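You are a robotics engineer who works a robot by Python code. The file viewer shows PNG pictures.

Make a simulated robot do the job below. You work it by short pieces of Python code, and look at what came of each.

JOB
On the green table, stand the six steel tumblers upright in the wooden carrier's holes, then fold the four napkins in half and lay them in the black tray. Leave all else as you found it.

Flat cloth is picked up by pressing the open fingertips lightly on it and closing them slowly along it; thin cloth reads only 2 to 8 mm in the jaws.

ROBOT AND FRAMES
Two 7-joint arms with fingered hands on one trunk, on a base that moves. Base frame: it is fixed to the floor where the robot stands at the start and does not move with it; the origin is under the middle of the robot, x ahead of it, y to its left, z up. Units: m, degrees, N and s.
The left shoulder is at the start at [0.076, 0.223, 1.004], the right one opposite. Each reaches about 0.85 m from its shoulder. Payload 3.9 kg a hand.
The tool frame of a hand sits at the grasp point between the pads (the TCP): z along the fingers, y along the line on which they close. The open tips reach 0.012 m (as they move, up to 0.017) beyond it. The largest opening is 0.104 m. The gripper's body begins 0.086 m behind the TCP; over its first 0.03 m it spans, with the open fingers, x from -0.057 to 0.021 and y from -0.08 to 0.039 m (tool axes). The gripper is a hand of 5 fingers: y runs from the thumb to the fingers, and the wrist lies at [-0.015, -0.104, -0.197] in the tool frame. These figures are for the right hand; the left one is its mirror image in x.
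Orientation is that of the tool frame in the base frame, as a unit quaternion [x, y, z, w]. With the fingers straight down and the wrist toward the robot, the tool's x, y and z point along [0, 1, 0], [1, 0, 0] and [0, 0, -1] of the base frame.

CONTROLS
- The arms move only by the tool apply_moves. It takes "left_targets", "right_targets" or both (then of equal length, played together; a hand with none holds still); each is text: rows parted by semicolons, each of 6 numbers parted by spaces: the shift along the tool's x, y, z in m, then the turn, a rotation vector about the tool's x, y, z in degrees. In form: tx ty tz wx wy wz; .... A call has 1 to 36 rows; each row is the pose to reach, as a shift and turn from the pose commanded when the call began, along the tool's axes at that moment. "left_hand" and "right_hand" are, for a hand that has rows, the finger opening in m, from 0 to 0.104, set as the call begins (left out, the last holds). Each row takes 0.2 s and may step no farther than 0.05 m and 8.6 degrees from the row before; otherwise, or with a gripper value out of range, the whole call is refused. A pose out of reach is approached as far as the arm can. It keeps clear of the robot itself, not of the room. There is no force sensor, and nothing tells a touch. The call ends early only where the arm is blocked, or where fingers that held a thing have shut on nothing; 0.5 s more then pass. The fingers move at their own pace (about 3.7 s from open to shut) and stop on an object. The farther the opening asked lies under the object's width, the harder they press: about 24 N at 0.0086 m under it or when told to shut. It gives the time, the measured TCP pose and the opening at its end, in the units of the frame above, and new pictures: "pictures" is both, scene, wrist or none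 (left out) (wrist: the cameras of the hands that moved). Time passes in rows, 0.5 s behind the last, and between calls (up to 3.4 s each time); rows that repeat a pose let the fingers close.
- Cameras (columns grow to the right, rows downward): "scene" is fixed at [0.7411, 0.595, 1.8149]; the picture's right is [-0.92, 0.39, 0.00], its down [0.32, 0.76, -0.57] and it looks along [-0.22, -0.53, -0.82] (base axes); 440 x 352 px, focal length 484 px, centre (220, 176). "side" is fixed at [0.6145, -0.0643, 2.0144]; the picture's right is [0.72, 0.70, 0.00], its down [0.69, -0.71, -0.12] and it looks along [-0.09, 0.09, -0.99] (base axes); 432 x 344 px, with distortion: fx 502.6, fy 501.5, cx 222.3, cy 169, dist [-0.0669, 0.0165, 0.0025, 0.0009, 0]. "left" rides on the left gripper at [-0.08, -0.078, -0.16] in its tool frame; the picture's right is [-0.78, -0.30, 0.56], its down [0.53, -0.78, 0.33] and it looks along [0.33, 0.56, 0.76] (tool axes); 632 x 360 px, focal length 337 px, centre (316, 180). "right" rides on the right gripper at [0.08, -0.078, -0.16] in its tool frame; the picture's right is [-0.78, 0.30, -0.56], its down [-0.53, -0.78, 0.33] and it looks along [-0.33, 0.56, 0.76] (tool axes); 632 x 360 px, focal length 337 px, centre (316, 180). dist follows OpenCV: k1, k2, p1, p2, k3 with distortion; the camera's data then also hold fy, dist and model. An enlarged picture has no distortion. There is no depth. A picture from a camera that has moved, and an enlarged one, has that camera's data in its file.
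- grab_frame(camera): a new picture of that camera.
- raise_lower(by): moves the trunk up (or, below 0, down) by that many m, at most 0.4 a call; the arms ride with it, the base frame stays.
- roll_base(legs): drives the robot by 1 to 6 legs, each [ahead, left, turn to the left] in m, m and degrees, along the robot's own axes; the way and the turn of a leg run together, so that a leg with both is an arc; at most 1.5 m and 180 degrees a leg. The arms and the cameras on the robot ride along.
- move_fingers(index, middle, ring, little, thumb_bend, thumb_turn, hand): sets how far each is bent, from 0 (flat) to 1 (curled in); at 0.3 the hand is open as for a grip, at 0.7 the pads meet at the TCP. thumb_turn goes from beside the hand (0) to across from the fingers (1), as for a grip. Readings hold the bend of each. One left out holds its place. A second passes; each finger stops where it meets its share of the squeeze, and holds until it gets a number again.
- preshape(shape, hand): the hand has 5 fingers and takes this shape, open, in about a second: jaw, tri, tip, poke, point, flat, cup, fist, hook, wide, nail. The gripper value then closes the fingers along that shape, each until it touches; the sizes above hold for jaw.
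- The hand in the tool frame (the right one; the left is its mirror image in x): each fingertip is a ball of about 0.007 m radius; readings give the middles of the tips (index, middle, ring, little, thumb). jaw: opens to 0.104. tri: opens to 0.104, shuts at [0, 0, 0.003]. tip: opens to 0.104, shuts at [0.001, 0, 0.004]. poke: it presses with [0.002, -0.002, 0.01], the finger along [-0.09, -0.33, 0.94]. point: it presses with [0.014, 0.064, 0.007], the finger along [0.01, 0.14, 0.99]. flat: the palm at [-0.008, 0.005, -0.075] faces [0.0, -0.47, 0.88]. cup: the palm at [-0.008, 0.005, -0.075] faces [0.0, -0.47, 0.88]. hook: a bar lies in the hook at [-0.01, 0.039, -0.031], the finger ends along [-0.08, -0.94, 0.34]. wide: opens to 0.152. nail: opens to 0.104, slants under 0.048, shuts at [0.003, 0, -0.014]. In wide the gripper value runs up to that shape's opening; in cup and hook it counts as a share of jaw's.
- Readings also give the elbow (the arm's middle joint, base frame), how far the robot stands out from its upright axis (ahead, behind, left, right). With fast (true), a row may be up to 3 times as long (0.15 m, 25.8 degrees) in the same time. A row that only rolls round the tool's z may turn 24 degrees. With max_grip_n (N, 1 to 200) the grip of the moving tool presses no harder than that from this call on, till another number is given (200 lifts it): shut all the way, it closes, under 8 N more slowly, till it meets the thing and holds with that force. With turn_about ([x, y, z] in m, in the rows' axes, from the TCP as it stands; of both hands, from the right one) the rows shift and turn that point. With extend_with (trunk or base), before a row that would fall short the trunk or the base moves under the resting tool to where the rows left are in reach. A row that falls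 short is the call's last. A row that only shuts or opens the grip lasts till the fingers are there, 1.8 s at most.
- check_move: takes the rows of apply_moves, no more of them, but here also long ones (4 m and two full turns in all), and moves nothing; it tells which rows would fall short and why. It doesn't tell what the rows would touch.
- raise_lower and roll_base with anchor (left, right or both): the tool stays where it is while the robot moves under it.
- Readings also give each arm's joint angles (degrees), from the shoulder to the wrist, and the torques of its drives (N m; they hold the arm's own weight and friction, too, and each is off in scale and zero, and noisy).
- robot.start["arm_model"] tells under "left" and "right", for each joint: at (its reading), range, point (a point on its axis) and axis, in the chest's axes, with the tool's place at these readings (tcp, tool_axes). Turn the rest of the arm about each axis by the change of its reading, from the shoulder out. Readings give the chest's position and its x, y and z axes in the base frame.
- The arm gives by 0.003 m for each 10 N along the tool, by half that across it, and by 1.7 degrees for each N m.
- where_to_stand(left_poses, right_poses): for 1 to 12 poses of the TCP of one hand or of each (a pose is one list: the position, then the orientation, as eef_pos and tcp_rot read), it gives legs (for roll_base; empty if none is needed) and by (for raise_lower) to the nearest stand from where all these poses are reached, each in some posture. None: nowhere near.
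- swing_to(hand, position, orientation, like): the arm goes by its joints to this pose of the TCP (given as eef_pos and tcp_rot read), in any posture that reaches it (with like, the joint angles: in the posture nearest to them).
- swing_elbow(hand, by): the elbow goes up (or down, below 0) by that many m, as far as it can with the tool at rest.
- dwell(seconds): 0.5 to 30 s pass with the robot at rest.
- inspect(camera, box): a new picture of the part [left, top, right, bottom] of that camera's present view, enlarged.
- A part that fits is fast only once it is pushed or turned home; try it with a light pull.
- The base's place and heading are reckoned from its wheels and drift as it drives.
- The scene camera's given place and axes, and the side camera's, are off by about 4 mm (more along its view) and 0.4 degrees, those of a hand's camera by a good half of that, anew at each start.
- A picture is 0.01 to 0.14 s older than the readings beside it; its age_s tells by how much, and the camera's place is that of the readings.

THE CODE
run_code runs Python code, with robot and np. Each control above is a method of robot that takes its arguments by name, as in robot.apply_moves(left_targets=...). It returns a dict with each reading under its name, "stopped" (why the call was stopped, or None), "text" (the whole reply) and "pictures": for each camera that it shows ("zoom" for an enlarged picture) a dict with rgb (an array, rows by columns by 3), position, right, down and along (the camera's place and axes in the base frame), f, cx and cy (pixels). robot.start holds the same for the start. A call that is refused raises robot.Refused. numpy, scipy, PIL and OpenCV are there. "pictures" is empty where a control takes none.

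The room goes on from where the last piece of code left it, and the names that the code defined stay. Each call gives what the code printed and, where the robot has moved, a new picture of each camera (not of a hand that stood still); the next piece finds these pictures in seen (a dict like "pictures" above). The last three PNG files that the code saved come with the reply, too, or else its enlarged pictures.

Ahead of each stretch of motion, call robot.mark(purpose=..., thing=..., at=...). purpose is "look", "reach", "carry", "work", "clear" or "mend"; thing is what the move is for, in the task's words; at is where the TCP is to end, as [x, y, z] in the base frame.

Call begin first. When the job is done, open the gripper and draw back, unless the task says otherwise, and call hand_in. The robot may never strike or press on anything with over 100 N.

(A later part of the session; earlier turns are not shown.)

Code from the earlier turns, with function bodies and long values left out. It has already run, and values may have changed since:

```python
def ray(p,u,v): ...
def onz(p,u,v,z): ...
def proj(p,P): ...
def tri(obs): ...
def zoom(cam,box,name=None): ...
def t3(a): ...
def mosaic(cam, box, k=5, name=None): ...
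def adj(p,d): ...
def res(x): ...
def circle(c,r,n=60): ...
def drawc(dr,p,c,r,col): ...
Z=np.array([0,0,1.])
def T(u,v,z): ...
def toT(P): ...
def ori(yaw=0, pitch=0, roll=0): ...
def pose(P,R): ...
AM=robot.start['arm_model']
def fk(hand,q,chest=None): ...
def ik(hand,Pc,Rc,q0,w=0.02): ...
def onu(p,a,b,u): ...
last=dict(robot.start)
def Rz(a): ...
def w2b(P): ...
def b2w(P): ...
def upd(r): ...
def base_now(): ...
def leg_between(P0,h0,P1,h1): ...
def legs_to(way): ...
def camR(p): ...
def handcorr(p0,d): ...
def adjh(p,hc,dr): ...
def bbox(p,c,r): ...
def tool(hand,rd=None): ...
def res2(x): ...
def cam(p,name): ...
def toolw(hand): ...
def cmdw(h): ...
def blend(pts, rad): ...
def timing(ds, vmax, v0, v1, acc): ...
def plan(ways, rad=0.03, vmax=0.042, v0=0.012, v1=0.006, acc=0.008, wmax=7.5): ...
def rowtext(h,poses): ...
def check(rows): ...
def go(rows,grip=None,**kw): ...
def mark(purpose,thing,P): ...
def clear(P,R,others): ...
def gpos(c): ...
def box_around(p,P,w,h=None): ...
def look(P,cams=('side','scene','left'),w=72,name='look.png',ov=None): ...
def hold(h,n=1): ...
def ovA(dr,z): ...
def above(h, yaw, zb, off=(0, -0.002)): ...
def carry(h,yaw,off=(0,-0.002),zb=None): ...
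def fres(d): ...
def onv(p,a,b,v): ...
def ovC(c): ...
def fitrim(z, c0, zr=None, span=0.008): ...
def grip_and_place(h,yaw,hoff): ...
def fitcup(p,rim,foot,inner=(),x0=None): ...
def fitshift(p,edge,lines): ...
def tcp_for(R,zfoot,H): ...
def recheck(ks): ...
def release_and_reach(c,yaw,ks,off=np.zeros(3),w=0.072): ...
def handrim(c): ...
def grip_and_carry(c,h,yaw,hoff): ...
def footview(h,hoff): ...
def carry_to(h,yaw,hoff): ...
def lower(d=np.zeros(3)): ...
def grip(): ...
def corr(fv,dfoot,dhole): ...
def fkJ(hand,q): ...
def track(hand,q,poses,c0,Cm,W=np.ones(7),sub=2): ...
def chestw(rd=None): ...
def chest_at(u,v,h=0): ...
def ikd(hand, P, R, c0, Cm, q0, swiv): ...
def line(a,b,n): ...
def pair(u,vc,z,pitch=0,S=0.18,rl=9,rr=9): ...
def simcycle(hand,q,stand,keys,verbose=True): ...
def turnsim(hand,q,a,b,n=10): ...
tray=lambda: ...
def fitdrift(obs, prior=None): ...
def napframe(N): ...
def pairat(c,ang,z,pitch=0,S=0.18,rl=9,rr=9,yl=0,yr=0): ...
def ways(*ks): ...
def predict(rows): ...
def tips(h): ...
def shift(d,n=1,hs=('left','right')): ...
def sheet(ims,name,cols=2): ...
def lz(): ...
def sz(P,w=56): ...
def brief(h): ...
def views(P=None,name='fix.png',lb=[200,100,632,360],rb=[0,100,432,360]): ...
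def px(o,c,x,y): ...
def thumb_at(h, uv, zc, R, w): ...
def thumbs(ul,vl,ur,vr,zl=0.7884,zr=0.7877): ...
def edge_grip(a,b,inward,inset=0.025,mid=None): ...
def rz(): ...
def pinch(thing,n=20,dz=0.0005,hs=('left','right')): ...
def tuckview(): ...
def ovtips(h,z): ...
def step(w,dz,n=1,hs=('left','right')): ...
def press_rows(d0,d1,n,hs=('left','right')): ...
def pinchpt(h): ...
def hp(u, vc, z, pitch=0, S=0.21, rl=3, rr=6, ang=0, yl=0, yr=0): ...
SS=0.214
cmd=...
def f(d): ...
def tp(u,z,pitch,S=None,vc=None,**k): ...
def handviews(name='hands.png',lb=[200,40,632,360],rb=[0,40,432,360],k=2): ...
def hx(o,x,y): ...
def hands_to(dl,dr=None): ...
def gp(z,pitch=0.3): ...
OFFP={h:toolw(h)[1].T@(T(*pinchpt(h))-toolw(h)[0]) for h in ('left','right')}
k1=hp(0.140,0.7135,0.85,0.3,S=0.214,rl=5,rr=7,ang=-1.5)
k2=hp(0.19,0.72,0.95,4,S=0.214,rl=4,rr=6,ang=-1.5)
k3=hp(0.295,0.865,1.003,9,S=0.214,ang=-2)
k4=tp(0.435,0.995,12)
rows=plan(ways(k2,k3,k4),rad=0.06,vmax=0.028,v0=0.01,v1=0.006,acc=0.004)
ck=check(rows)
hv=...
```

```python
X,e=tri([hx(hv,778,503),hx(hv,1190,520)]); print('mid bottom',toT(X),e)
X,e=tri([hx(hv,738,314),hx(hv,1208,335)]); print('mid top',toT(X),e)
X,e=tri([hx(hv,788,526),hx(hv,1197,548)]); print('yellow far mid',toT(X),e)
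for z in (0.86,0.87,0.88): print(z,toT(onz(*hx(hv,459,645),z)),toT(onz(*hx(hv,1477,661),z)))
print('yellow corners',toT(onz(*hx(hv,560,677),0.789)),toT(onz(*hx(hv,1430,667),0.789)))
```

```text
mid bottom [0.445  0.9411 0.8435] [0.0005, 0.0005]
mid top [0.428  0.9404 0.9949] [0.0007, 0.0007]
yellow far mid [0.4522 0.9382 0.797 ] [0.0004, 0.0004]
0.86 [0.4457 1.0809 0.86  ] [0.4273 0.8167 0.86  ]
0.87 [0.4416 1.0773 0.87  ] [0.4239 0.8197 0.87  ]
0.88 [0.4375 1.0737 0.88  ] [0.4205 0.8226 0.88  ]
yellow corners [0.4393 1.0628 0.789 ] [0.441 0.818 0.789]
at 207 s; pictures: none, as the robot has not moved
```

```python
ks=[tp(0.445,0.945,12),tp(0.443,0.926,12),tp(0.41,0.880,12),tp(0.385,0.853,12)]
rows=plan(ways(*ks),rad=0.012,vmax=0.013,v0=0.008,v1=0.006,acc=0.004)
predict(rows); ck=check(rows); print(ck)
if ck.startswith('every'):
    mark('carry','orange napkin',tp(0.338,0.816,12)['right'][0])
    r=go(rows,max_grip_n=6)
    brief('left');brief('right')
    hv=handviews()
```

```text
left 14 rows, margin J4 32 elbow end [-0.04  1.06  0.96] elbow vmax 1.063 wrist vmax 1.080
right 14 rows, margin J2 17 elbow end [0.1  0.54 1.1 ] elbow vmax 0.586 wrist vmax 0.801
cameras apart 0.076
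every row is in reach
left 14 rows; at [0.3943 1.0477 0.8569] off [-1.2 -0.3  0.6] deg 0.37 w 0.007 q [54.6, 19.4, -19.7, 60.8, 34.6, -57.4, -3.7] elbow [-0.045  1.062  0.959]
right 14 rows; at [0.39   0.8302 0.8564] off [-1.7  0.1 -0.7] deg 0.27 w 0.0035 q [87.2, 1.3, -102.4, 57.9, -140.3, 59.3, -89.8] elbow [0.102 0.541 1.099]
["left joints allow a turn about the tool's z of: [40.0, -90.0]", "right joints allow a turn about the tool's z of: [40.0, -40.0]"]
   index [0.3969 1.0453 0.8549] thumb [0.3813 1.0483 0.8518] tq [22.29, 1.64, 3.23, 8.12]
   index [0.3876 0.8339 0.854 ] thumb [0.3743 0.8299 0.85  ] tq [19.11, -0.89, 5.01, -0.11]
at 210 s; pictures: scene, right, left, side, hands.png
```

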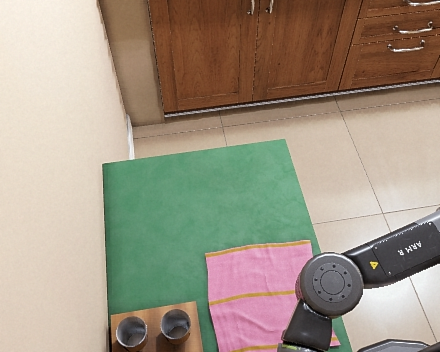

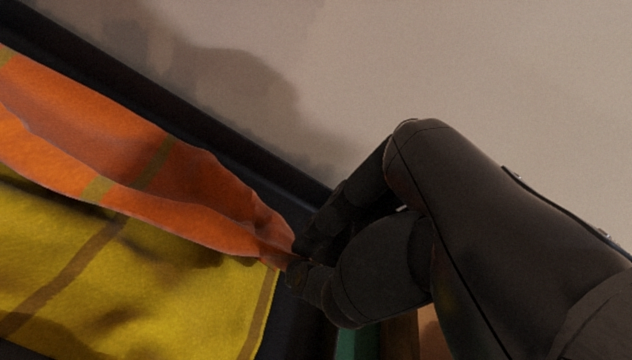

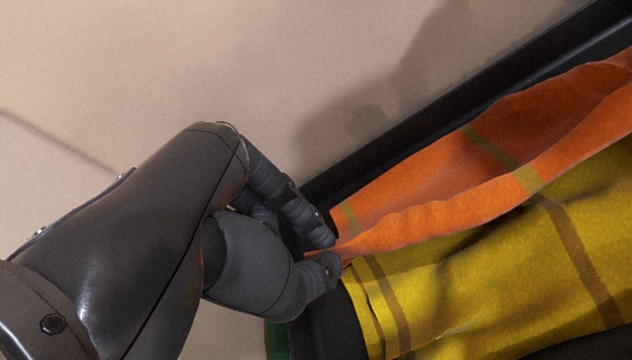

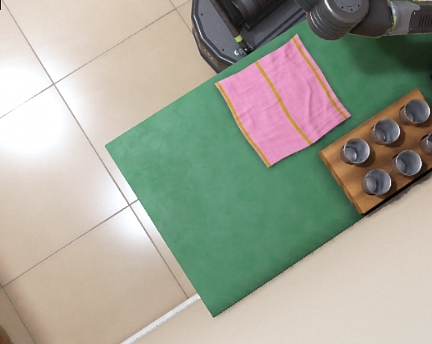

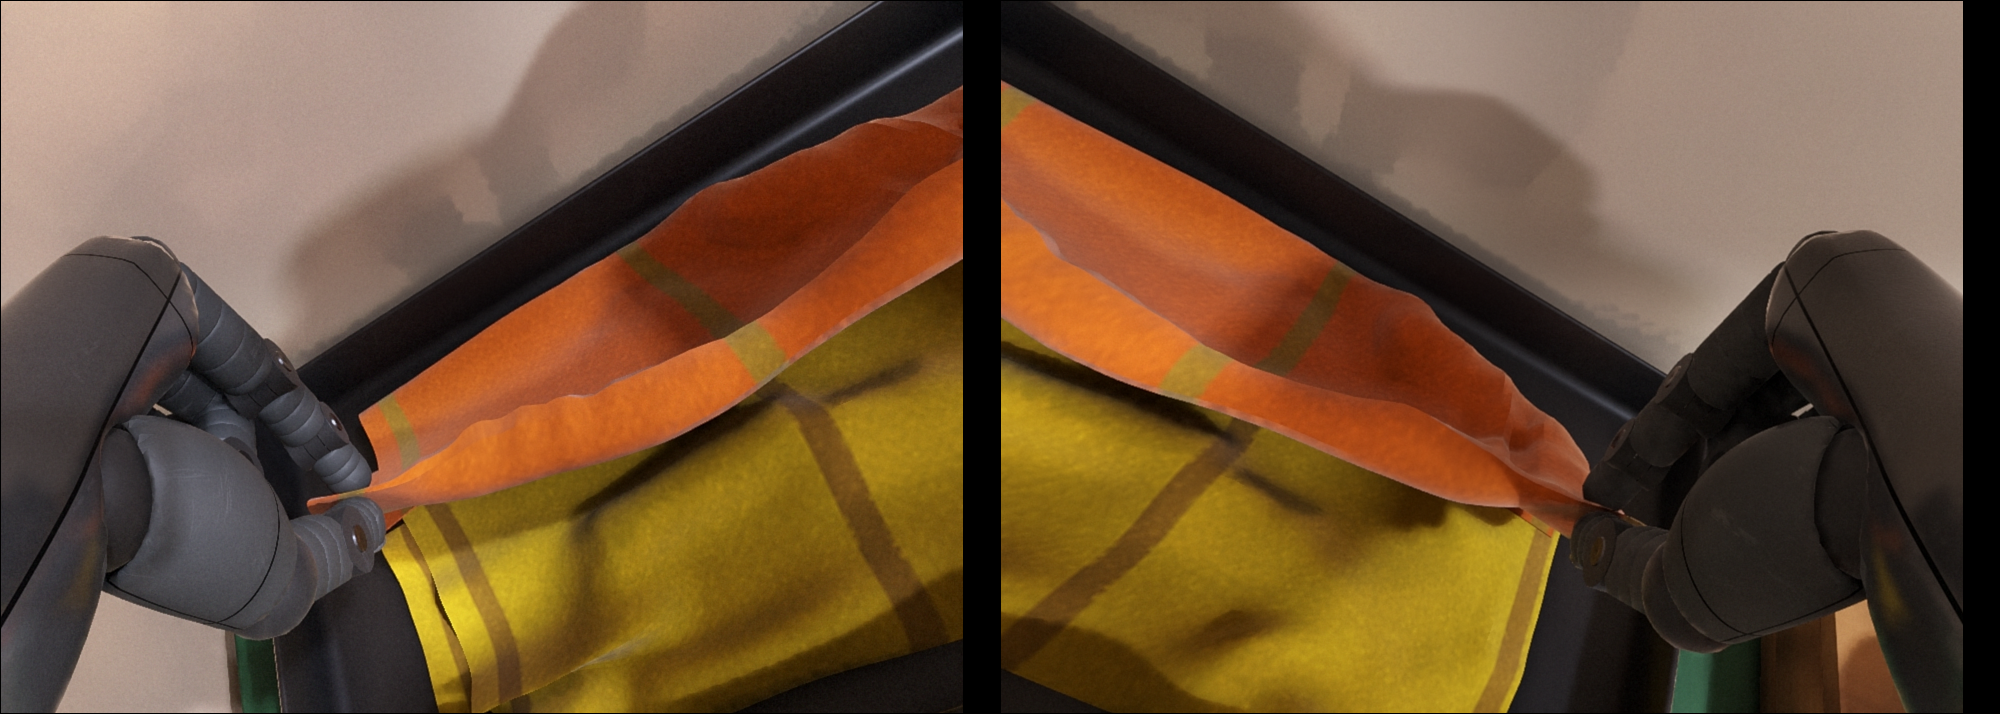

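```python
X,e=tri([hx(hv,628,246),hx(hv,1347,266)]); print('far edge mid',toT(X),e)
X,e=tri([hx(hv,776,372),hx(hv,1178,395)]); print('fold mid',toT(X),e)
print('FL',toT(onz(*hx(hv,359,414),0.79)),'near flap L',toT(onz(*hx(hv,388,527),0.79)),'near flap R',toT(onz(*hx(hv,1552,536),0.795)))
sheet([zoom('left',[300,200,420,290])['rgb'],zoom('right',[212,200,332,290])['rgb']],'film.png')
```

```text
far edge mid [0.4676 0.9344 0.7961] [0.0004, 0.0004]
fold mid [0.3686 0.9399 0.84  ] [0.0007, 0.0007]
FL [0.4761 1.0625 0.79  ] near flap L [0.4186 1.0658 0.79  ] near flap R [0.3996 0.8264 0.795 ]
at 210 s; pictures: film.png
```

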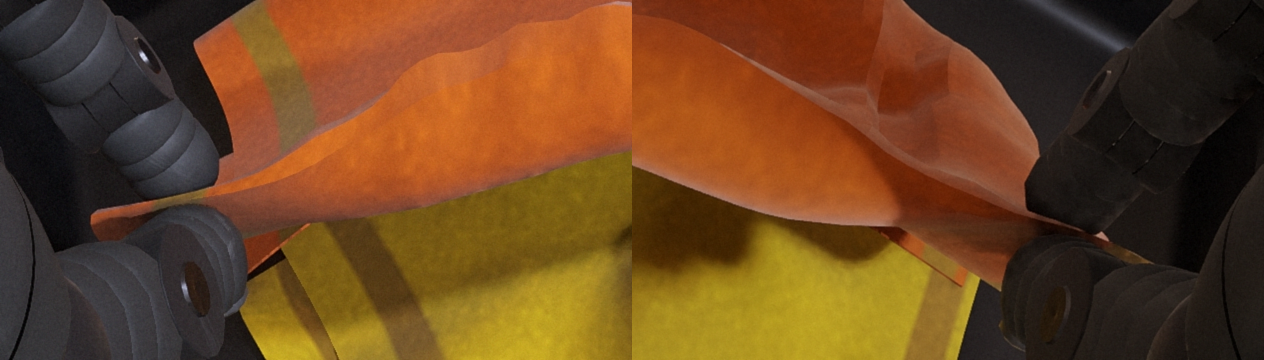

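```python
SS=0.2195
ks=[tp(0.42,0.915,16,S=0.217),tp(0.455,0.962,21)]
rows=plan(ways(*ks),rad=0.02,vmax=0.02,v0=0.008,v1=0.006,acc=0.004)
predict(rows); ck=check(rows); print(ck)
full=plan(ways(*ks,tp(0.447,0.925,21),tp(0.43,0.895,20),tp(0.395,0.885,18),tp(0.37,0.865,15),tp(0.345,0.838,13),tp(0.333,0.818,12)),rad=0.01,vmax=0.02)
predict(full)
for h in ('left','right'):
    P,R=ks[-1][h]
    print(h,[np.round(toT(P+R@np.array(p)),3) for p in [(0,0.045,-0.04),(0,0.045,-0.07),(0,0.03,-0.015)]])
    print(np.round(last[h+'_fingertips'] if h+'_fingertips' in last else 0,3))
print([k for k in last])
```

```text
left 9 rows, margin J2 38 elbow end [0.01 1.04 1.04] elbow vmax 1.061 wrist vmax 1.084
right 9 rows, margin J2 20 elbow end [0.1  0.57 1.14] elbow vmax 0.567 wrist vmax 0.801
cameras apart 0.077
every row is in reach
left 17 rows, margin J2 38 elbow end [-0.09  1.08  0.92] elbow vmax 1.079 wrist vmax 1.084
right 17 rows, margin J5 18 elbow end [0.1  0.53 1.08] elbow vmax 0.566 wrist vmax 0.801
cameras apart 0.077
left [array([0.493, 1.052, 1.02 ]), array([0.482, 1.054, 1.048]), array([0.488, 1.051, 0.991])]
[[-0.002  0.002  0.003]
 [ 0.008 -0.002 -0.059]
 [ 0.025 -0.004 -0.065]
 [ 0.037 -0.005 -0.071]
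 [ 0.    -0.014  0.002]]
right [array([0.488, 0.822, 1.021]), array([0.478, 0.82 , 1.049]), array([0.483, 0.825, 0.992])]
[[ 0.003 -0.003  0.002]
 [-0.008 -0.002 -0.058]
 [-0.026 -0.005 -0.066]
 [-0.037 -0.005 -0.07 ]
 [-0.001 -0.017  0.003]]
['stopped', 'text', 'time', 'left_eef_pos', 'left_tcp_rot', 'left_gripper_width', 'left_shape', 'left_bend', 'left_fingertips', 'left_joint angles', 'left_joint torques', 'left_elbow', 'right_eef_pos', 'right_tcp_rot', 'right_gripper_width', 'right_shape', 'right_bend', 'right_fingertips', 'right_joint angles', 'right_joint torques', 'right_elbow', 'trunk travel left (down, up)', 'robot x, y, heading', 'stands out', 'chest position', 'chest axes', 'pictures', 'arm_model', "left joints allow a turn about the tool's z of", "right joints allow a turn about the tool's z of", 'stopped in row 6 (left hand)', 'stopped in row 1 (right hand)', 'stopped in row 4 (left hand)', 'stopped in row 3 (right hand)']
at 210 s; pictures: scene, side
```

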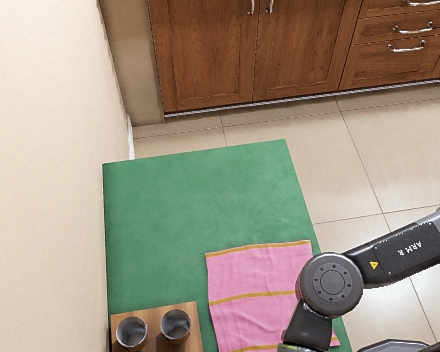

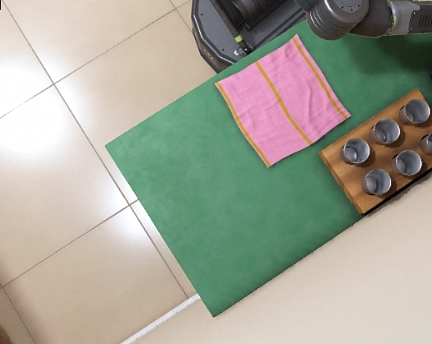

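```python
mark('mend','orange napkin',ks[-1]['right'][0])
ks=[tp(0.42,0.915,16,S=0.217),tp(0.456,0.955,21)]
rows=plan(ways(*ks),rad=0.02,vmax=0.018,v0=0.008,v1=0.006,acc=0.004)
r=go(rows,max_grip_n=6)
brief('left');brief('right')
hv=handviews()
```

```text
left 9 rows; at [0.4646 1.0508 0.9596] off [-1.4 -0.   0.4] deg 0.31 w 0.007 q [70.3, 14.7, -18.8, 44.4, 36.7, -50.9, -10.5] elbow [0.004 1.043 1.032]
right 9 rows; at [0.4597 0.8282 0.9607] off [-1.9  0.9 -0.1] deg 0.17 w 0.0035 q [94.3, -2.4, -100.4, 45.2, -138.1, 54.2, -98.7] elbow [0.1   0.563 1.141]
["left joints allow a turn about the tool's z of: [20.0, -70.0]", "right joints allow a turn about the tool's z of: [20.0, -40.0]"]
   index [0.4675 1.0483 0.9581] thumb [0.4526 1.0513 0.9526] tq [26.68, 0.24, 2.33, 8.57]
   index [0.4577 0.8319 0.9579] thumb [0.4451 0.8279 0.952 ] tq [19.96, 0.27, 3.92, -0.33]
at 214 s; pictures: scene, right, left, side, hands.png
```

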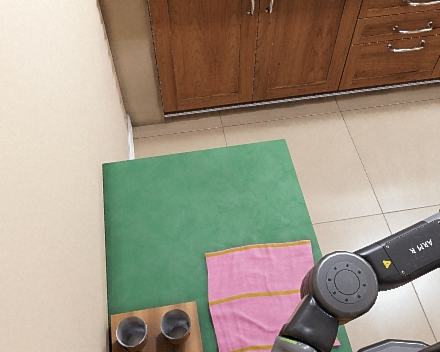

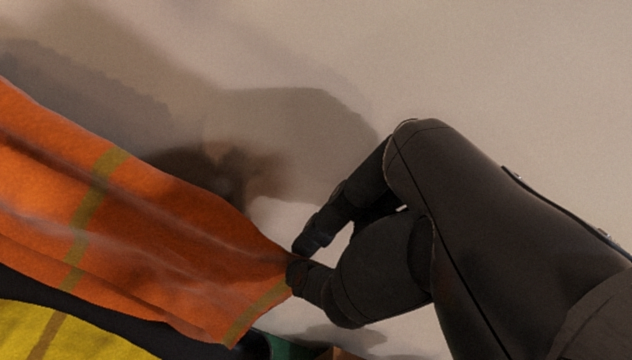

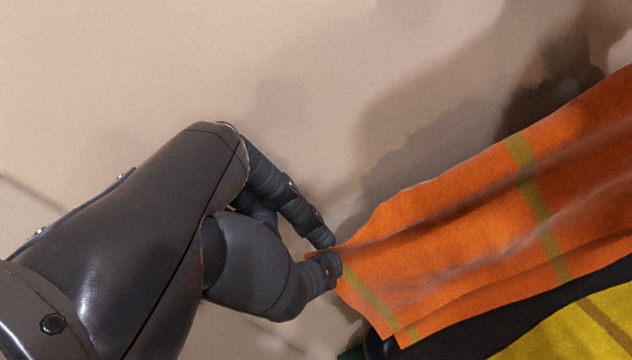

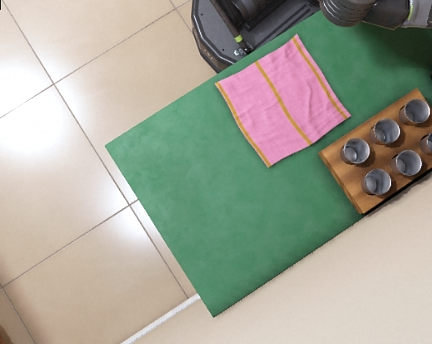

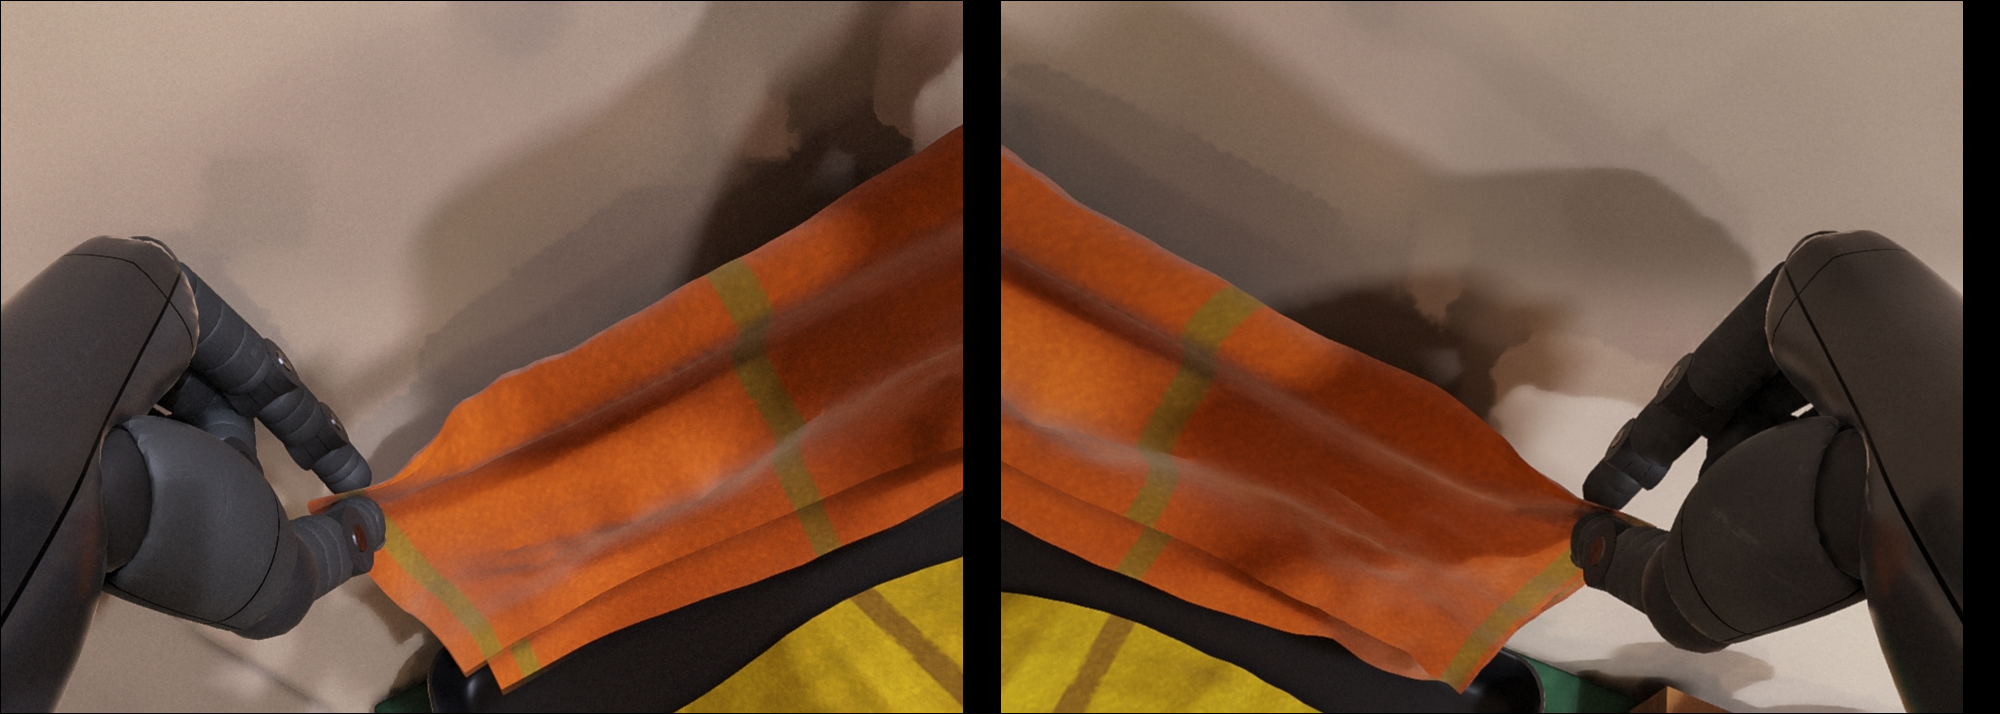

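```python
X,e=tri([hx(hv,807,505),hx(hv,1147,527)]); print('near flap mid',toT(X),e)
X,e=tri([hx(hv,828,552),hx(hv,1128,575)]); print('far flap mid',toT(X),e)
X,e=tri([hx(hv,728,264),hx(hv,1243,291)]); print('top',toT(X),e)
X,e=tri([hx(hv,863,591),hx(hv,1122,613)]); print('yellow far mid',toT(X),e)
for z in (0.81,0.82,0.83,0.84,0.85,0.86): print(z,toT(onz(*hx(hv,467,675),z)),toT(onz(*hx(hv,503,694),z)),toT(onz(*hx(hv,1462,694),z)))
sheet([zoom('left',[370,280,490,360])['rgb'],zoom('right',[142,280,262,360])['rgb']],'film.png')
```

```text
near flap mid [0.4608 0.9418 0.8466] [0.0017, 0.0017]
far flap mid [0.4584 0.9422 0.8174] [0.002, 0.002]
top [0.4611 0.9372 0.9595] [0.0003, 0.0003]
yellow far mid [0.4528 0.939  0.7971] [0.0003, 0.0003]
0.81 [0.482 1.088 0.81 ] [0.4681 1.0751 0.81  ] [0.4598 0.8124 0.81  ]
0.82 [0.4765 1.0842 0.82  ] [0.4631 1.0718 0.82  ] [0.4551 0.8155 0.82  ]
0.83 [0.471  1.0804 0.83  ] [0.4581 1.0685 0.83  ] [0.4505 0.8186 0.83  ]
0.84 [0.4655 1.0767 0.84  ] [0.4531 1.0652 0.84  ] [0.4458 0.8217 0.84  ]
0.85 [0.46   1.0729 0.85  ] [0.4481 1.0619 0.85  ] [0.4412 0.8247 0.85  ]
0.86 [0.4545 1.0691 0.86  ] [0.4431 1.0586 0.86  ] [0.4365 0.8278 0.86  ]
at 214 s; pictures: film.png
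```

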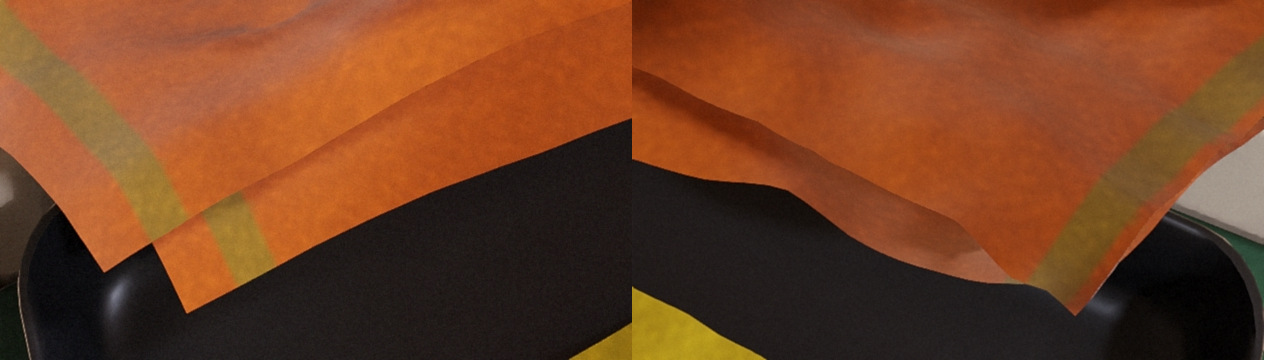

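```python
def tpt(u,z,pitch,dl=0,dr=0,**k):
    o=tp(u,z,pitch,**k); return {'left':(o['left'][0]+dl*Z,o['left'][1]),'right':(o['right'][0]+dr*Z,o['right'][1])}
ks=[tpt(0.456,0.925,21,-0.006,0.003),tpt(0.450,0.907,21,-0.009,0.005),tpt(0.435,0.897,20,-0.009,0.005),tpt(0.402,0.884,19,-0.007,0.004)]
k5=[tpt(0.375,0.865,17,-0.004,0.002),tp(0.35,0.84,14),tp(0.337,0.818,12)]
predict(plan(ways(*ks,*k5),rad=0.008,vmax=0.02))
rows=plan(ways(*ks),rad=0.008,vmax=0.011,v0=0.008,v1=0.006,acc=0.004)
ck=check(rows); print(ck)
if ck.startswith('every'):
    mark('carry','orange napkin',k5[-1]['right'][0])
    r=go(rows,max_grip_n=6)
    brief('left');brief('right')
    hv=handviews()
```

```text
left 12 rows, margin J2 37 elbow end [-0.09  1.08  0.92] elbow vmax 1.077 wrist vmax 1.084
right 12 rows, margin J5 18 elbow end [0.1  0.53 1.09] elbow vmax 0.571 wrist vmax 0.800
cameras apart 0.082
every row is in reach
left 11 rows; at [0.4114 1.0508 0.8811] off [-0.8 -0.1  0.1] deg 0.21 w 0.007 q [54.7, 19.7, -19.0, 61.6, 35.6, -51.7, -4.8] elbow [-0.047  1.064  0.96 ]
right 11 rows; at [0.4066 0.8272 0.8929] off [-1.5 -0.2 -0.5] deg 0.22 w 0.0035 q [89.7, 2.3, -103.0, 60.6, -146.1, 60.5, -86.2] elbow [0.104 0.535 1.114]
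["left joints allow a turn about the tool's z of: [40.0, -100.0]", "right joints allow a turn about the tool's z of: [40.0, -50.0]"]
   index [0.4142 1.0483 0.8795] thumb [0.3991 1.0514 0.8745] tq [22.89, 1.48, 3.63, 8.4]
   index [0.4045 0.8309 0.8902] thumb [0.3917 0.8269 0.8847] tq [19.05, -0.72, 5.09, -0.4]
at 217 s; pictures: scene, right, left, side, hands.png
```

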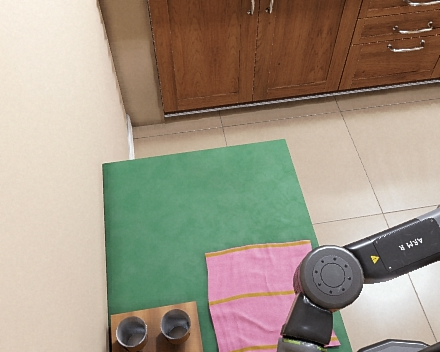

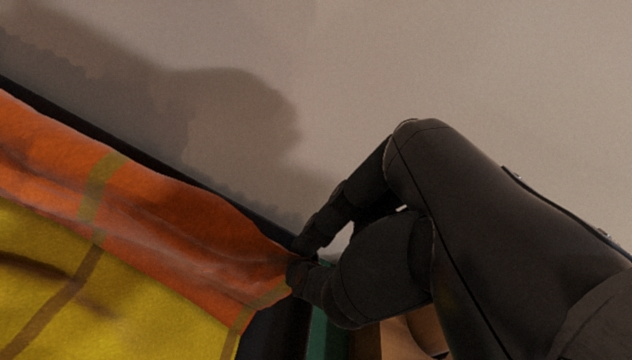

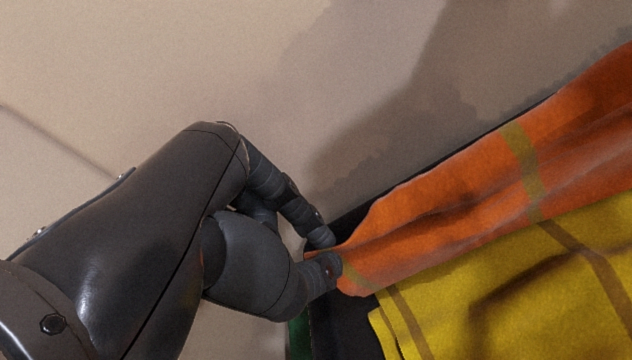

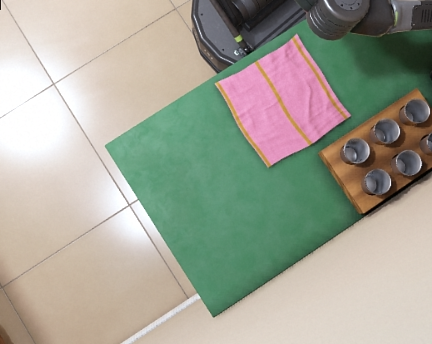

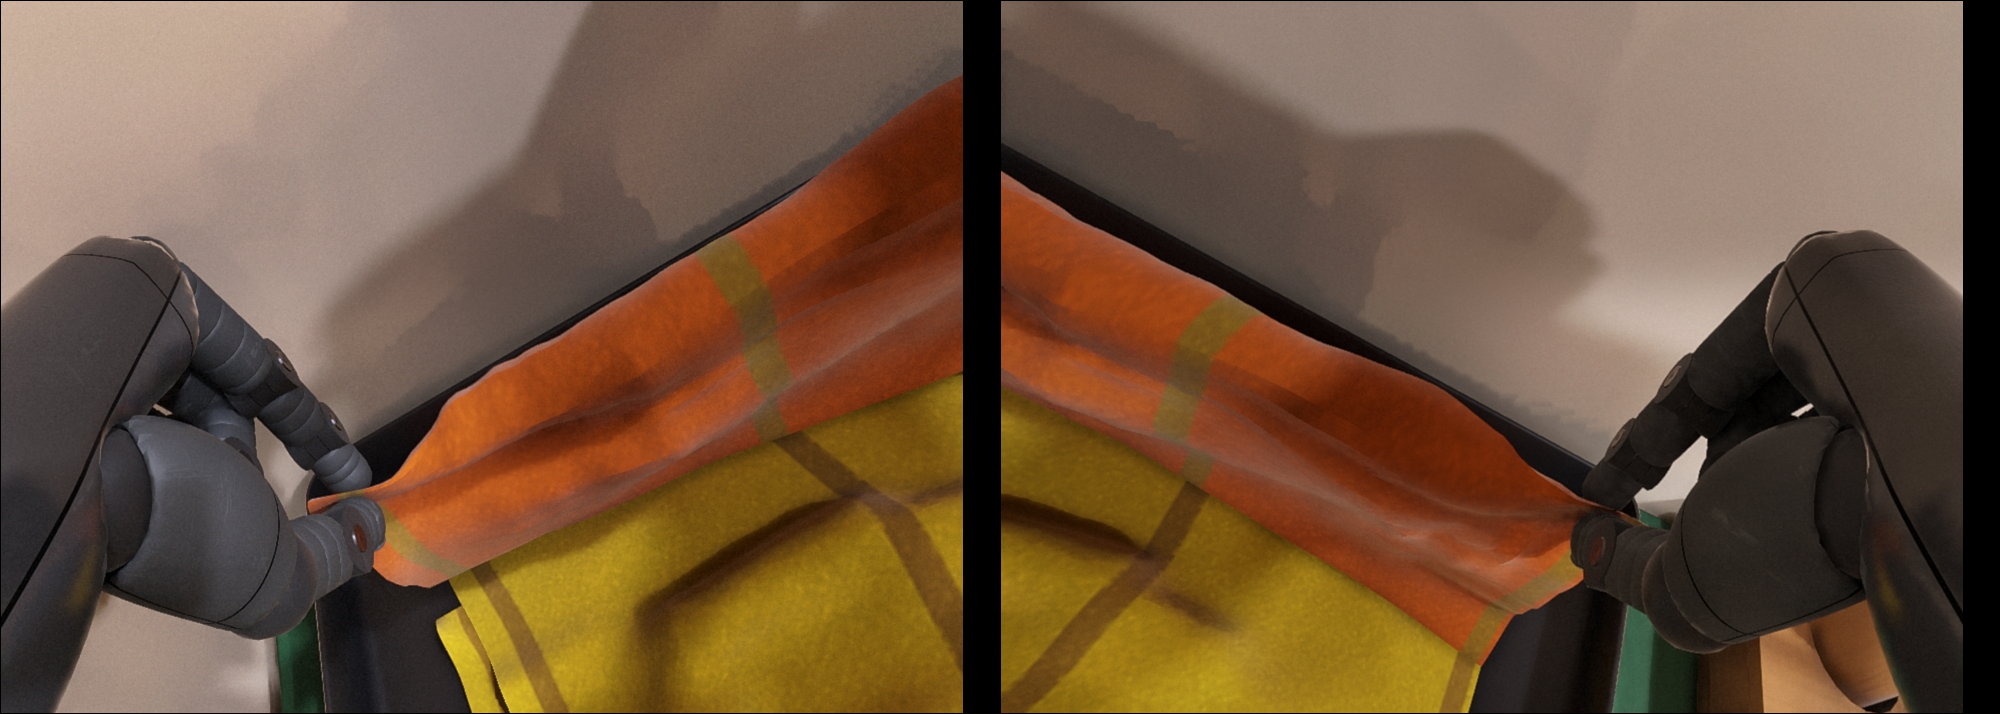

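```python
X,e=tri([hx(hv,774,437),hx(hv,1195,483)]); print('near flap mid',toT(X),e)
X,e=tri([hx(hv,772,398),hx(hv,1172,437)]); print('belly mid',toT(X),e)
X,e=tri([hx(hv,716,241),hx(hv,1243,303)]); print('top',toT(X),e)
for p in [(1479,667),(1400,610),(1300,548),(1195,483),(1100,432),(1010,392),(450,578),(540,540),(650,490),(774,437),(900,392)]: print(p,toT(onz(*hx(hv,*p),0.795)))
for z in (0.80,0.81,0.82,0.83,0.84,0.85): print(z,toT(onz(*hx(hv,1513,615),z)),toT(onz(*hx(hv,425,587),z)))
sheet([zoom('left',[330,235,450,325])['rgb'],zoom('right',[180,260,300,350])['rgb']],'film.png')
```

```text
near flap mid [0.4223 0.9372 0.7816] [0.0012, 0.0012]
belly mid [0.4015 0.9408 0.8337] [0.0003, 0.0003]
top [0.4096 0.9366 0.8865] [0.0004, 0.0004]
(1479, 667) [0.3897 0.8244 0.795 ]
(1400, 610) [0.3984 0.8571 0.795 ]
(1300, 548) [0.4059 0.8959 0.795 ]
(1195, 483) [0.4133 0.9348 0.795 ]
(1100, 432) [0.4172 0.9668 0.795 ]
(1010, 392) [0.4182 0.9936 0.795 ]
(450, 578) [0.4261 1.0588 0.795 ]
(540, 540) [0.4224 1.0217 0.795 ]
(650, 490) [0.4194 0.9805 0.795 ]
(774, 437) [0.4154 0.9398 0.795 ]
(900, 392) [0.4093 0.9052 0.795 ]
0.8 [0.4093 0.8185 0.8   ] [0.4245 1.0675 0.8   ]
0.81 [0.4036 0.822  0.81  ] [0.4177 1.0635 0.81  ]
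0.82 [0.3979 0.8256 0.82  ] [0.4109 1.0595 0.82  ]
0.83 [0.3922 0.8291 0.83  ] [0.4041 1.0555 0.83  ]
0.84 [0.3865 0.8327 0.84  ] [0.3973 1.0514 0.84  ]
0.85 [0.3808 0.8362 0.85  ] [0.3906 1.0474 0.85  ]
at 217 s; pictures: film.png
```

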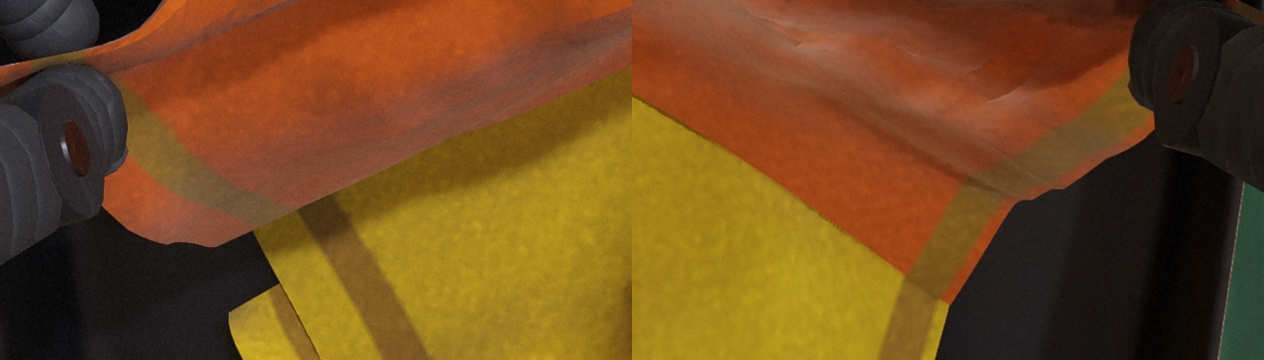

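```python
out=[tp(0.375,0.945,14),tp(0.325,0.978,9),tp(0.272,0.968,6),tp(0.275,0.935,6)]
lay=[tp(0.33,0.91,6),tp(0.38,0.872,7),tp(0.42,0.843,9),tp(0.448,0.828,11)]
rows=plan(ways(*out,*lay),rad=0.02,vmax=0.02)
predict(rows); print(check(rows))
for h in rows:
    o=track(h,last[h+'_joint angles'],rows[h],*chestw(),sub=1)
    for x,(P,R) in list(zip(o,rows[h]))[::2]: print(h,np.round(toT(P),3),np.round(x[0]),np.round(toT(x[1][3]),3))
q,e,pts=ikd('left',*toolw('left'),*chestw(),last['left_joint angles'],4); print(q,e,toT(pts[3]),toT(b2w(last['left_elbow'])))
```

```text
left 22 rows, margin J4 18 elbow end [0.01 1.02 1.01] elbow vmax 1.116 wrist vmax 1.083
right 22 rows, margin J2 5 elbow end [0.06 0.65 1.07] elbow vmax 0.646 wrist vmax 0.799
cameras apart 0.082
every row is in reach
left [0.406 1.051 0.895] [ 56.  20. -19.  63.  36. -55.  -4.] [-0.043  1.068  0.965]
left [0.392 1.051 0.931] [ 58.  22. -19.  67.  36. -64.  -1.] [-0.039  1.076  0.977]
left [0.368 1.051 0.96 ] [ 59.  24. -19.  73.  36. -72.   2.] [-0.041  1.087  0.985]
left [0.333 1.051 0.978] [ 59.  26. -18.  81.  38. -81.   5.] [-0.049  1.1    0.985]
left [0.295 1.051 0.972] [ 54.  29. -17.  89.  39. -86.   8.] [-0.07   1.113  0.972]
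left [0.29  1.051 0.94 ] [ 50.  30. -17.  90.  39. -84.   8.] [-0.083  1.112  0.956]
left [0.323 1.051 0.921] [ 53.  26. -19.  80.  37. -78.   4.] [-0.066  1.098  0.961]
left [0.357 1.051 0.901] [ 56.  23. -20.  70.  36. -72.   1.] [-0.048  1.083  0.97 ]
left [0.388 1.051 0.877] [ 59.  20. -21.  58.  36. -65.  -3.] [-0.031  1.066  0.98 ]
left [0.419 1.051 0.855] [ 64.  16. -22.  44.  36. -55.  -9.] [-0.011  1.046  0.998]
left [0.45  1.051 0.836] [ 73.  10. -20.  20.  41. -43. -21.] [0.018 1.018 1.042]
right [0.403 0.828 0.905] [  91.    3. -102.   61. -144.   61.  -88.] [0.106 0.536 1.12 ]
right [0.389 0.828 0.933] [  94.    4. -100.   65. -139.   65.  -91.] [0.108 0.528 1.138]
right [0.363 0.828 0.961] [  97.    6.  -97.   70. -133.   70.  -92.] [0.108 0.518 1.157]
right [0.329 0.828 0.978] [  99.    8.  -95.   77. -129.   75.  -91.] [0.108 0.508 1.17 ]
right [0.291 0.828 0.973] [  99.    9.  -95.   84. -128.   80.  -87.] [0.109 0.5   1.171]
right [0.286 0.828 0.94 ] [  96.    9.  -97.   85. -130.   78.  -85.] [0.11  0.5   1.154]
right [0.32  0.828 0.921] [  94.    7.  -98.   77. -131.   73.  -89.] [0.11  0.509 1.141]
right [0.353 0.828 0.901] [  92.    5.  -98.   67. -132.   67.  -93.] [0.108 0.522 1.128]
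right [0.384 0.828 0.878] [  89.    2.  -99.   57. -132.   61.  -97.] [0.104 0.54  1.112]
right [0.415 0.828 0.855] [  86.   -3. -100.   44. -132.   54. -102.] [0.097 0.566 1.094]
right [0.446 0.828 0.836] [  82.  -11.  -99.   23. -130.   45. -111.] [0.078 0.611 1.075]
[ 53.1778   8.3321   1.8726  60.8088  23.4696 -57.451  -18.2924] 3.682193206295148e-13 [-0.0313  1.0104  0.9447] [-0.0466  1.064   0.96  ]
at 217 s; pictures: scene, side
```

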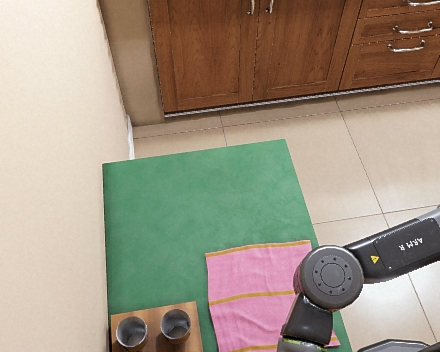

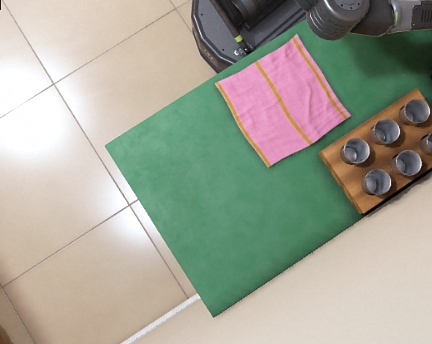

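```python
mark('mend','orange napkin',out[-1]['right'][0])
c0=dict(cmd)
r=upd(robot.swing_elbow(hand='left',by=-0.015)); print(r['stopped'],toT(b2w(last['left_elbow'])),last['left_joint angles'],toT(toolw('left')[0]),last['left_gripper_width'])
cmd['left']=tool('left')
lay=[tp(0.33,0.91,7),tp(0.38,0.872,10),tp(0.42,0.843,14),tp(0.45,0.828,17)]
rows=plan(ways(*out,*lay),rad=0.02,vmax=0.02)
predict(rows)
```

```text
None [-0.0412  1.0396  0.949 ] [53.3, 14.6, -9.1, 61.9, 30.1, -55.0, -10.8] [0.411  1.0499 0.8814] 0.007
left 22 rows, margin J4 22 elbow end [0.01 1.01 1.02] elbow vmax 1.079 wrist vmax 1.083
right 22 rows, margin J2 13 elbow end [0.08 0.61 1.07] elbow vmax 0.605 wrist vmax 0.799
cameras apart 0.082
at 218 s; pictures: scene, side
```

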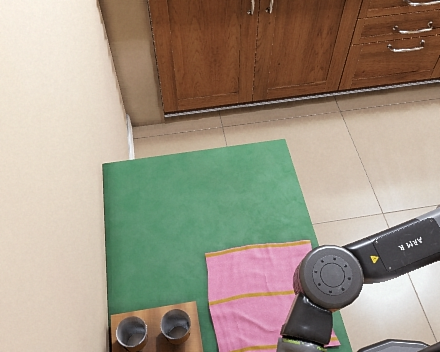

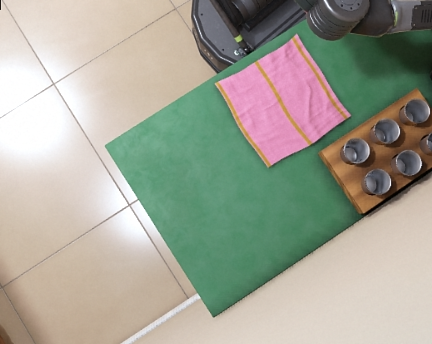

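```python
r=upd(robot.swing_elbow(hand='left',by=-0.01)); print(r['stopped'],toT(b2w(last['left_elbow'])),last['left_joint angles'],toT(toolw('left')[0]),last['left_gripper_width'])
cmd['left']=tool('left')
out=[tp(0.375,0.945,14),tp(0.325,0.978,9,vc=0.936),tp(0.272,0.968,6,vc=0.933),tp(0.275,0.935,6,vc=0.933)]
predict(plan(ways(*out,*lay),rad=0.02,vmax=0.02))
rows=plan(ways(*out,lay[0]),rad=0.02,vmax=0.018,v0=0.008,v1=0.008,acc=0.004)
ck=check(rows); print(ck)
o=track('left',last['left_joint angles'],rows['left'],*chestw(),sub=1); vm=max(toT(x[1][3])[1] for x in o); print(vm)
if ck.startswith('every') and vm<1.066:
    r=go(rows,max_grip_n=6)
    brief('left');brief('right')
    hv=handviews()
```

```text
None [-0.0308  1.0019  0.943 ] [52.9, 6.9, 4.5, 61.9, 21.8, -58.7, -19.7] [0.411  1.0496 0.881 ] 0.007
left 22 rows, margin J6 18 elbow end [0.01 1.   1.02] elbow vmax 1.021 wrist vmax 1.083
right 22 rows, margin J2 13 elbow end [0.08 0.61 1.07] elbow vmax 0.605 wrist vmax 0.799
cameras apart 0.082
every row is in reach
1.0212124476421167
left 17 rows; at [0.3405 1.0522 0.9127] off [-0.   1.2 -0.1] deg 0.17 w 0.007 q [52.0, 16.8, -6.7, 76.6, 27.5, -79.8, -5.4] elbow [-0.05   1.051  0.946]
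right 17 rows; at [0.3344 0.8276 0.9128] off [-2.5  0.5 -0.2] deg 0.24 w 0.0035 q [94.0, 6.4, -98.9, 73.9, -131.8, 71.0, -89.2] elbow [0.108 0.512 1.139]
["left joints allow a turn about the tool's z of: [70.0, -110.0]", "right joints allow a turn about the tool's z of: [60.0, -60.0]"]
   index [0.3429 1.0498 0.9105] thumb [0.3271 1.0529 0.9088] tq [21.2, 1.22, 2.32, 7.76]
   index [0.3318 0.8313 0.9106] thumb [0.3181 0.8274 0.9079] tq [18.49, 0.24, 5.83, 0.28]
at 223 s; pictures: scene, right, left, side, hands.png
```

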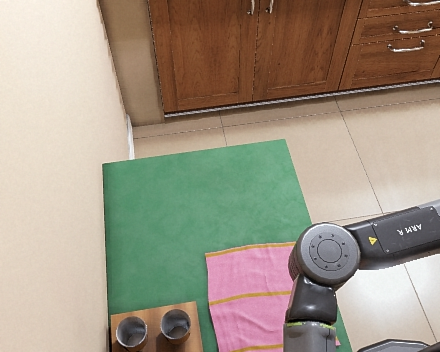

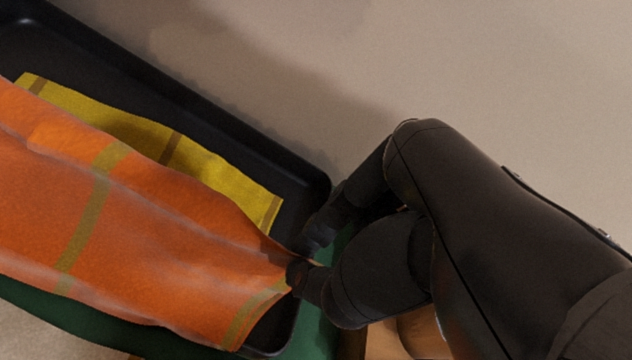

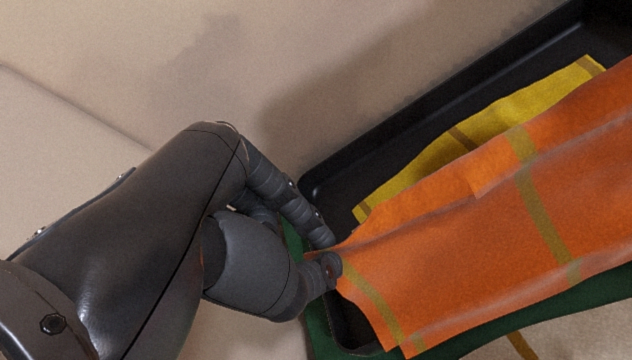

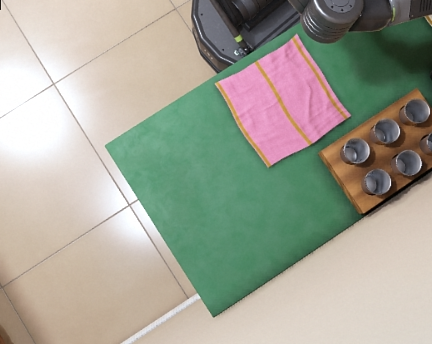

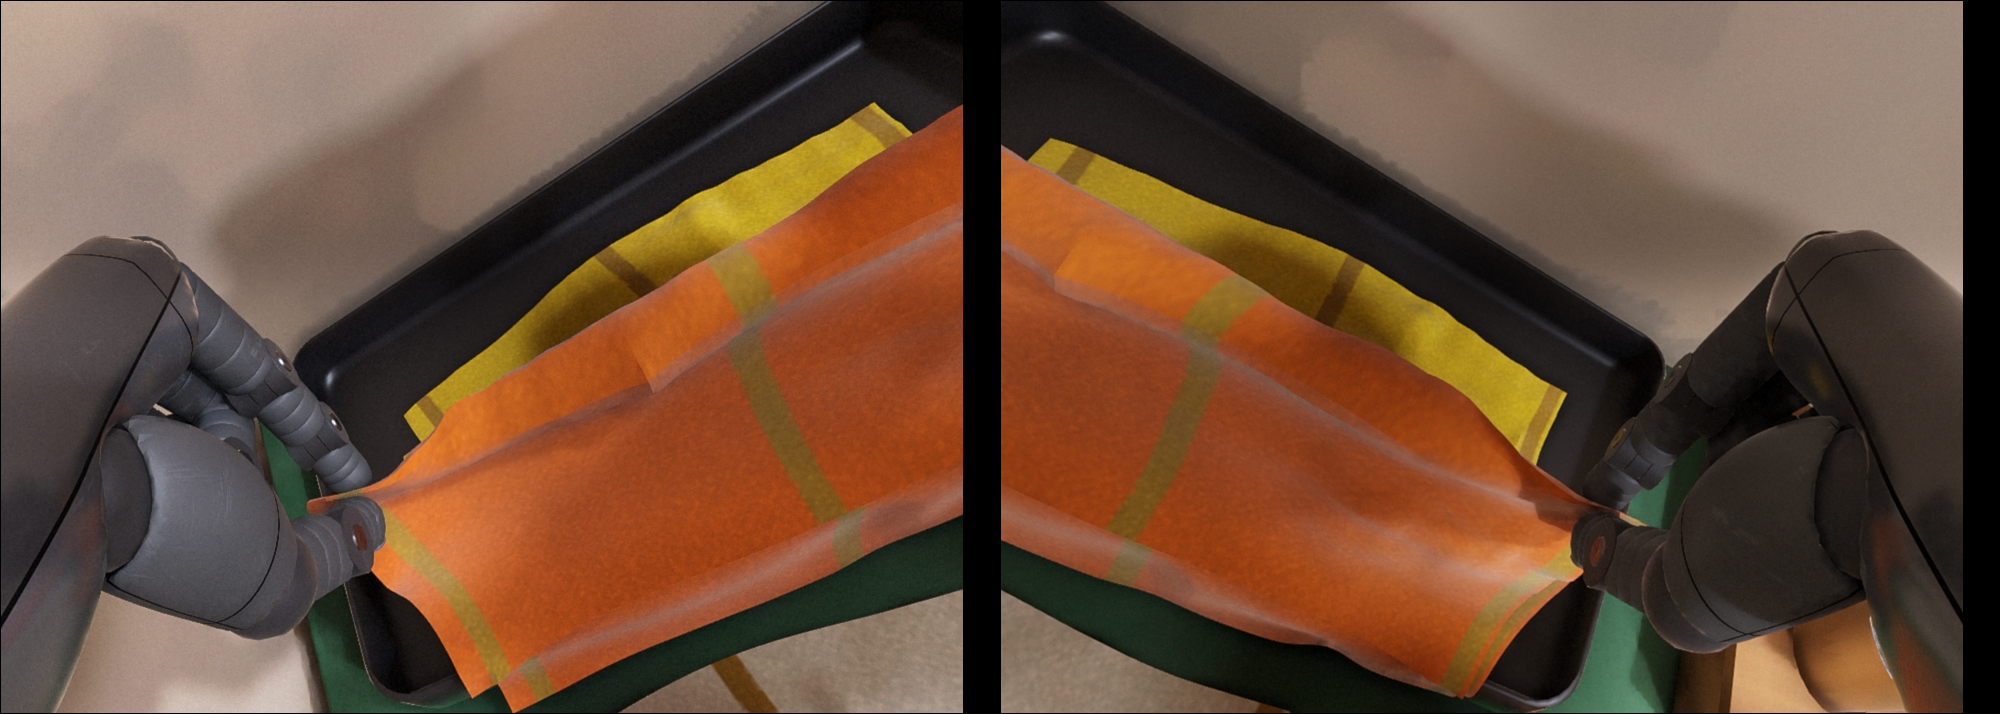

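```python
lay2=[tp(0.38,0.874,10),tp(0.42,0.845,14),tp(0.45,0.828,17)]
rows=plan(ways(*lay2),rad=0.02,vmax=0.016,v0=0.008,v1=0.005,acc=0.004)
predict(rows); ck=check(rows); print(ck)
if ck.startswith('every'):
    mark('carry','orange napkin',lay2[-1]['right'][0])
    r=go(rows,max_grip_n=6)
    brief('left');brief('right')
    hv=handviews()
```

```text
left 11 rows, margin J4 22 elbow end [0.01 1.01 1.02] elbow vmax 1.049 wrist vmax 1.083
right 11 rows, margin J2 13 elbow end [0.08 0.61 1.07] elbow vmax 0.606 wrist vmax 0.799
cameras apart 0.082
every row is in reach
left 11 rows; at [0.46   1.0519 0.8322] off [-0.1  0.9  0.4] deg 0.29 w 0.007 q [66.9, 8.5, -6.6, 27.0, 33.3, -39.5, -26.2] elbow [0.007 1.012 1.012]
right 11 rows; at [0.4551 0.8275 0.8327] off [-1.1 -0.  -0.3] deg 0.21 w 0.0035 q [80.7, -9.0, -98.5, 28.9, -144.2, 44.5, -100.0] elbow [0.08  0.597 1.066]
["left joints allow a turn about the tool's z of: [0.0, -60.0]", "right joints allow a turn about the tool's z of: [10.0, -30.0]"]
   index [0.4627 1.0494 0.8305] thumb [0.4475 1.0526 0.826 ] tq [25.63, 0.59, 0.16, 8.69]
   index [0.453  0.8312 0.8301] thumb [0.44   0.8272 0.825 ] tq [20.27, -1.39, 2.58, 0.48]
at 227 s; pictures: scene, right, left, side, hands.png
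```

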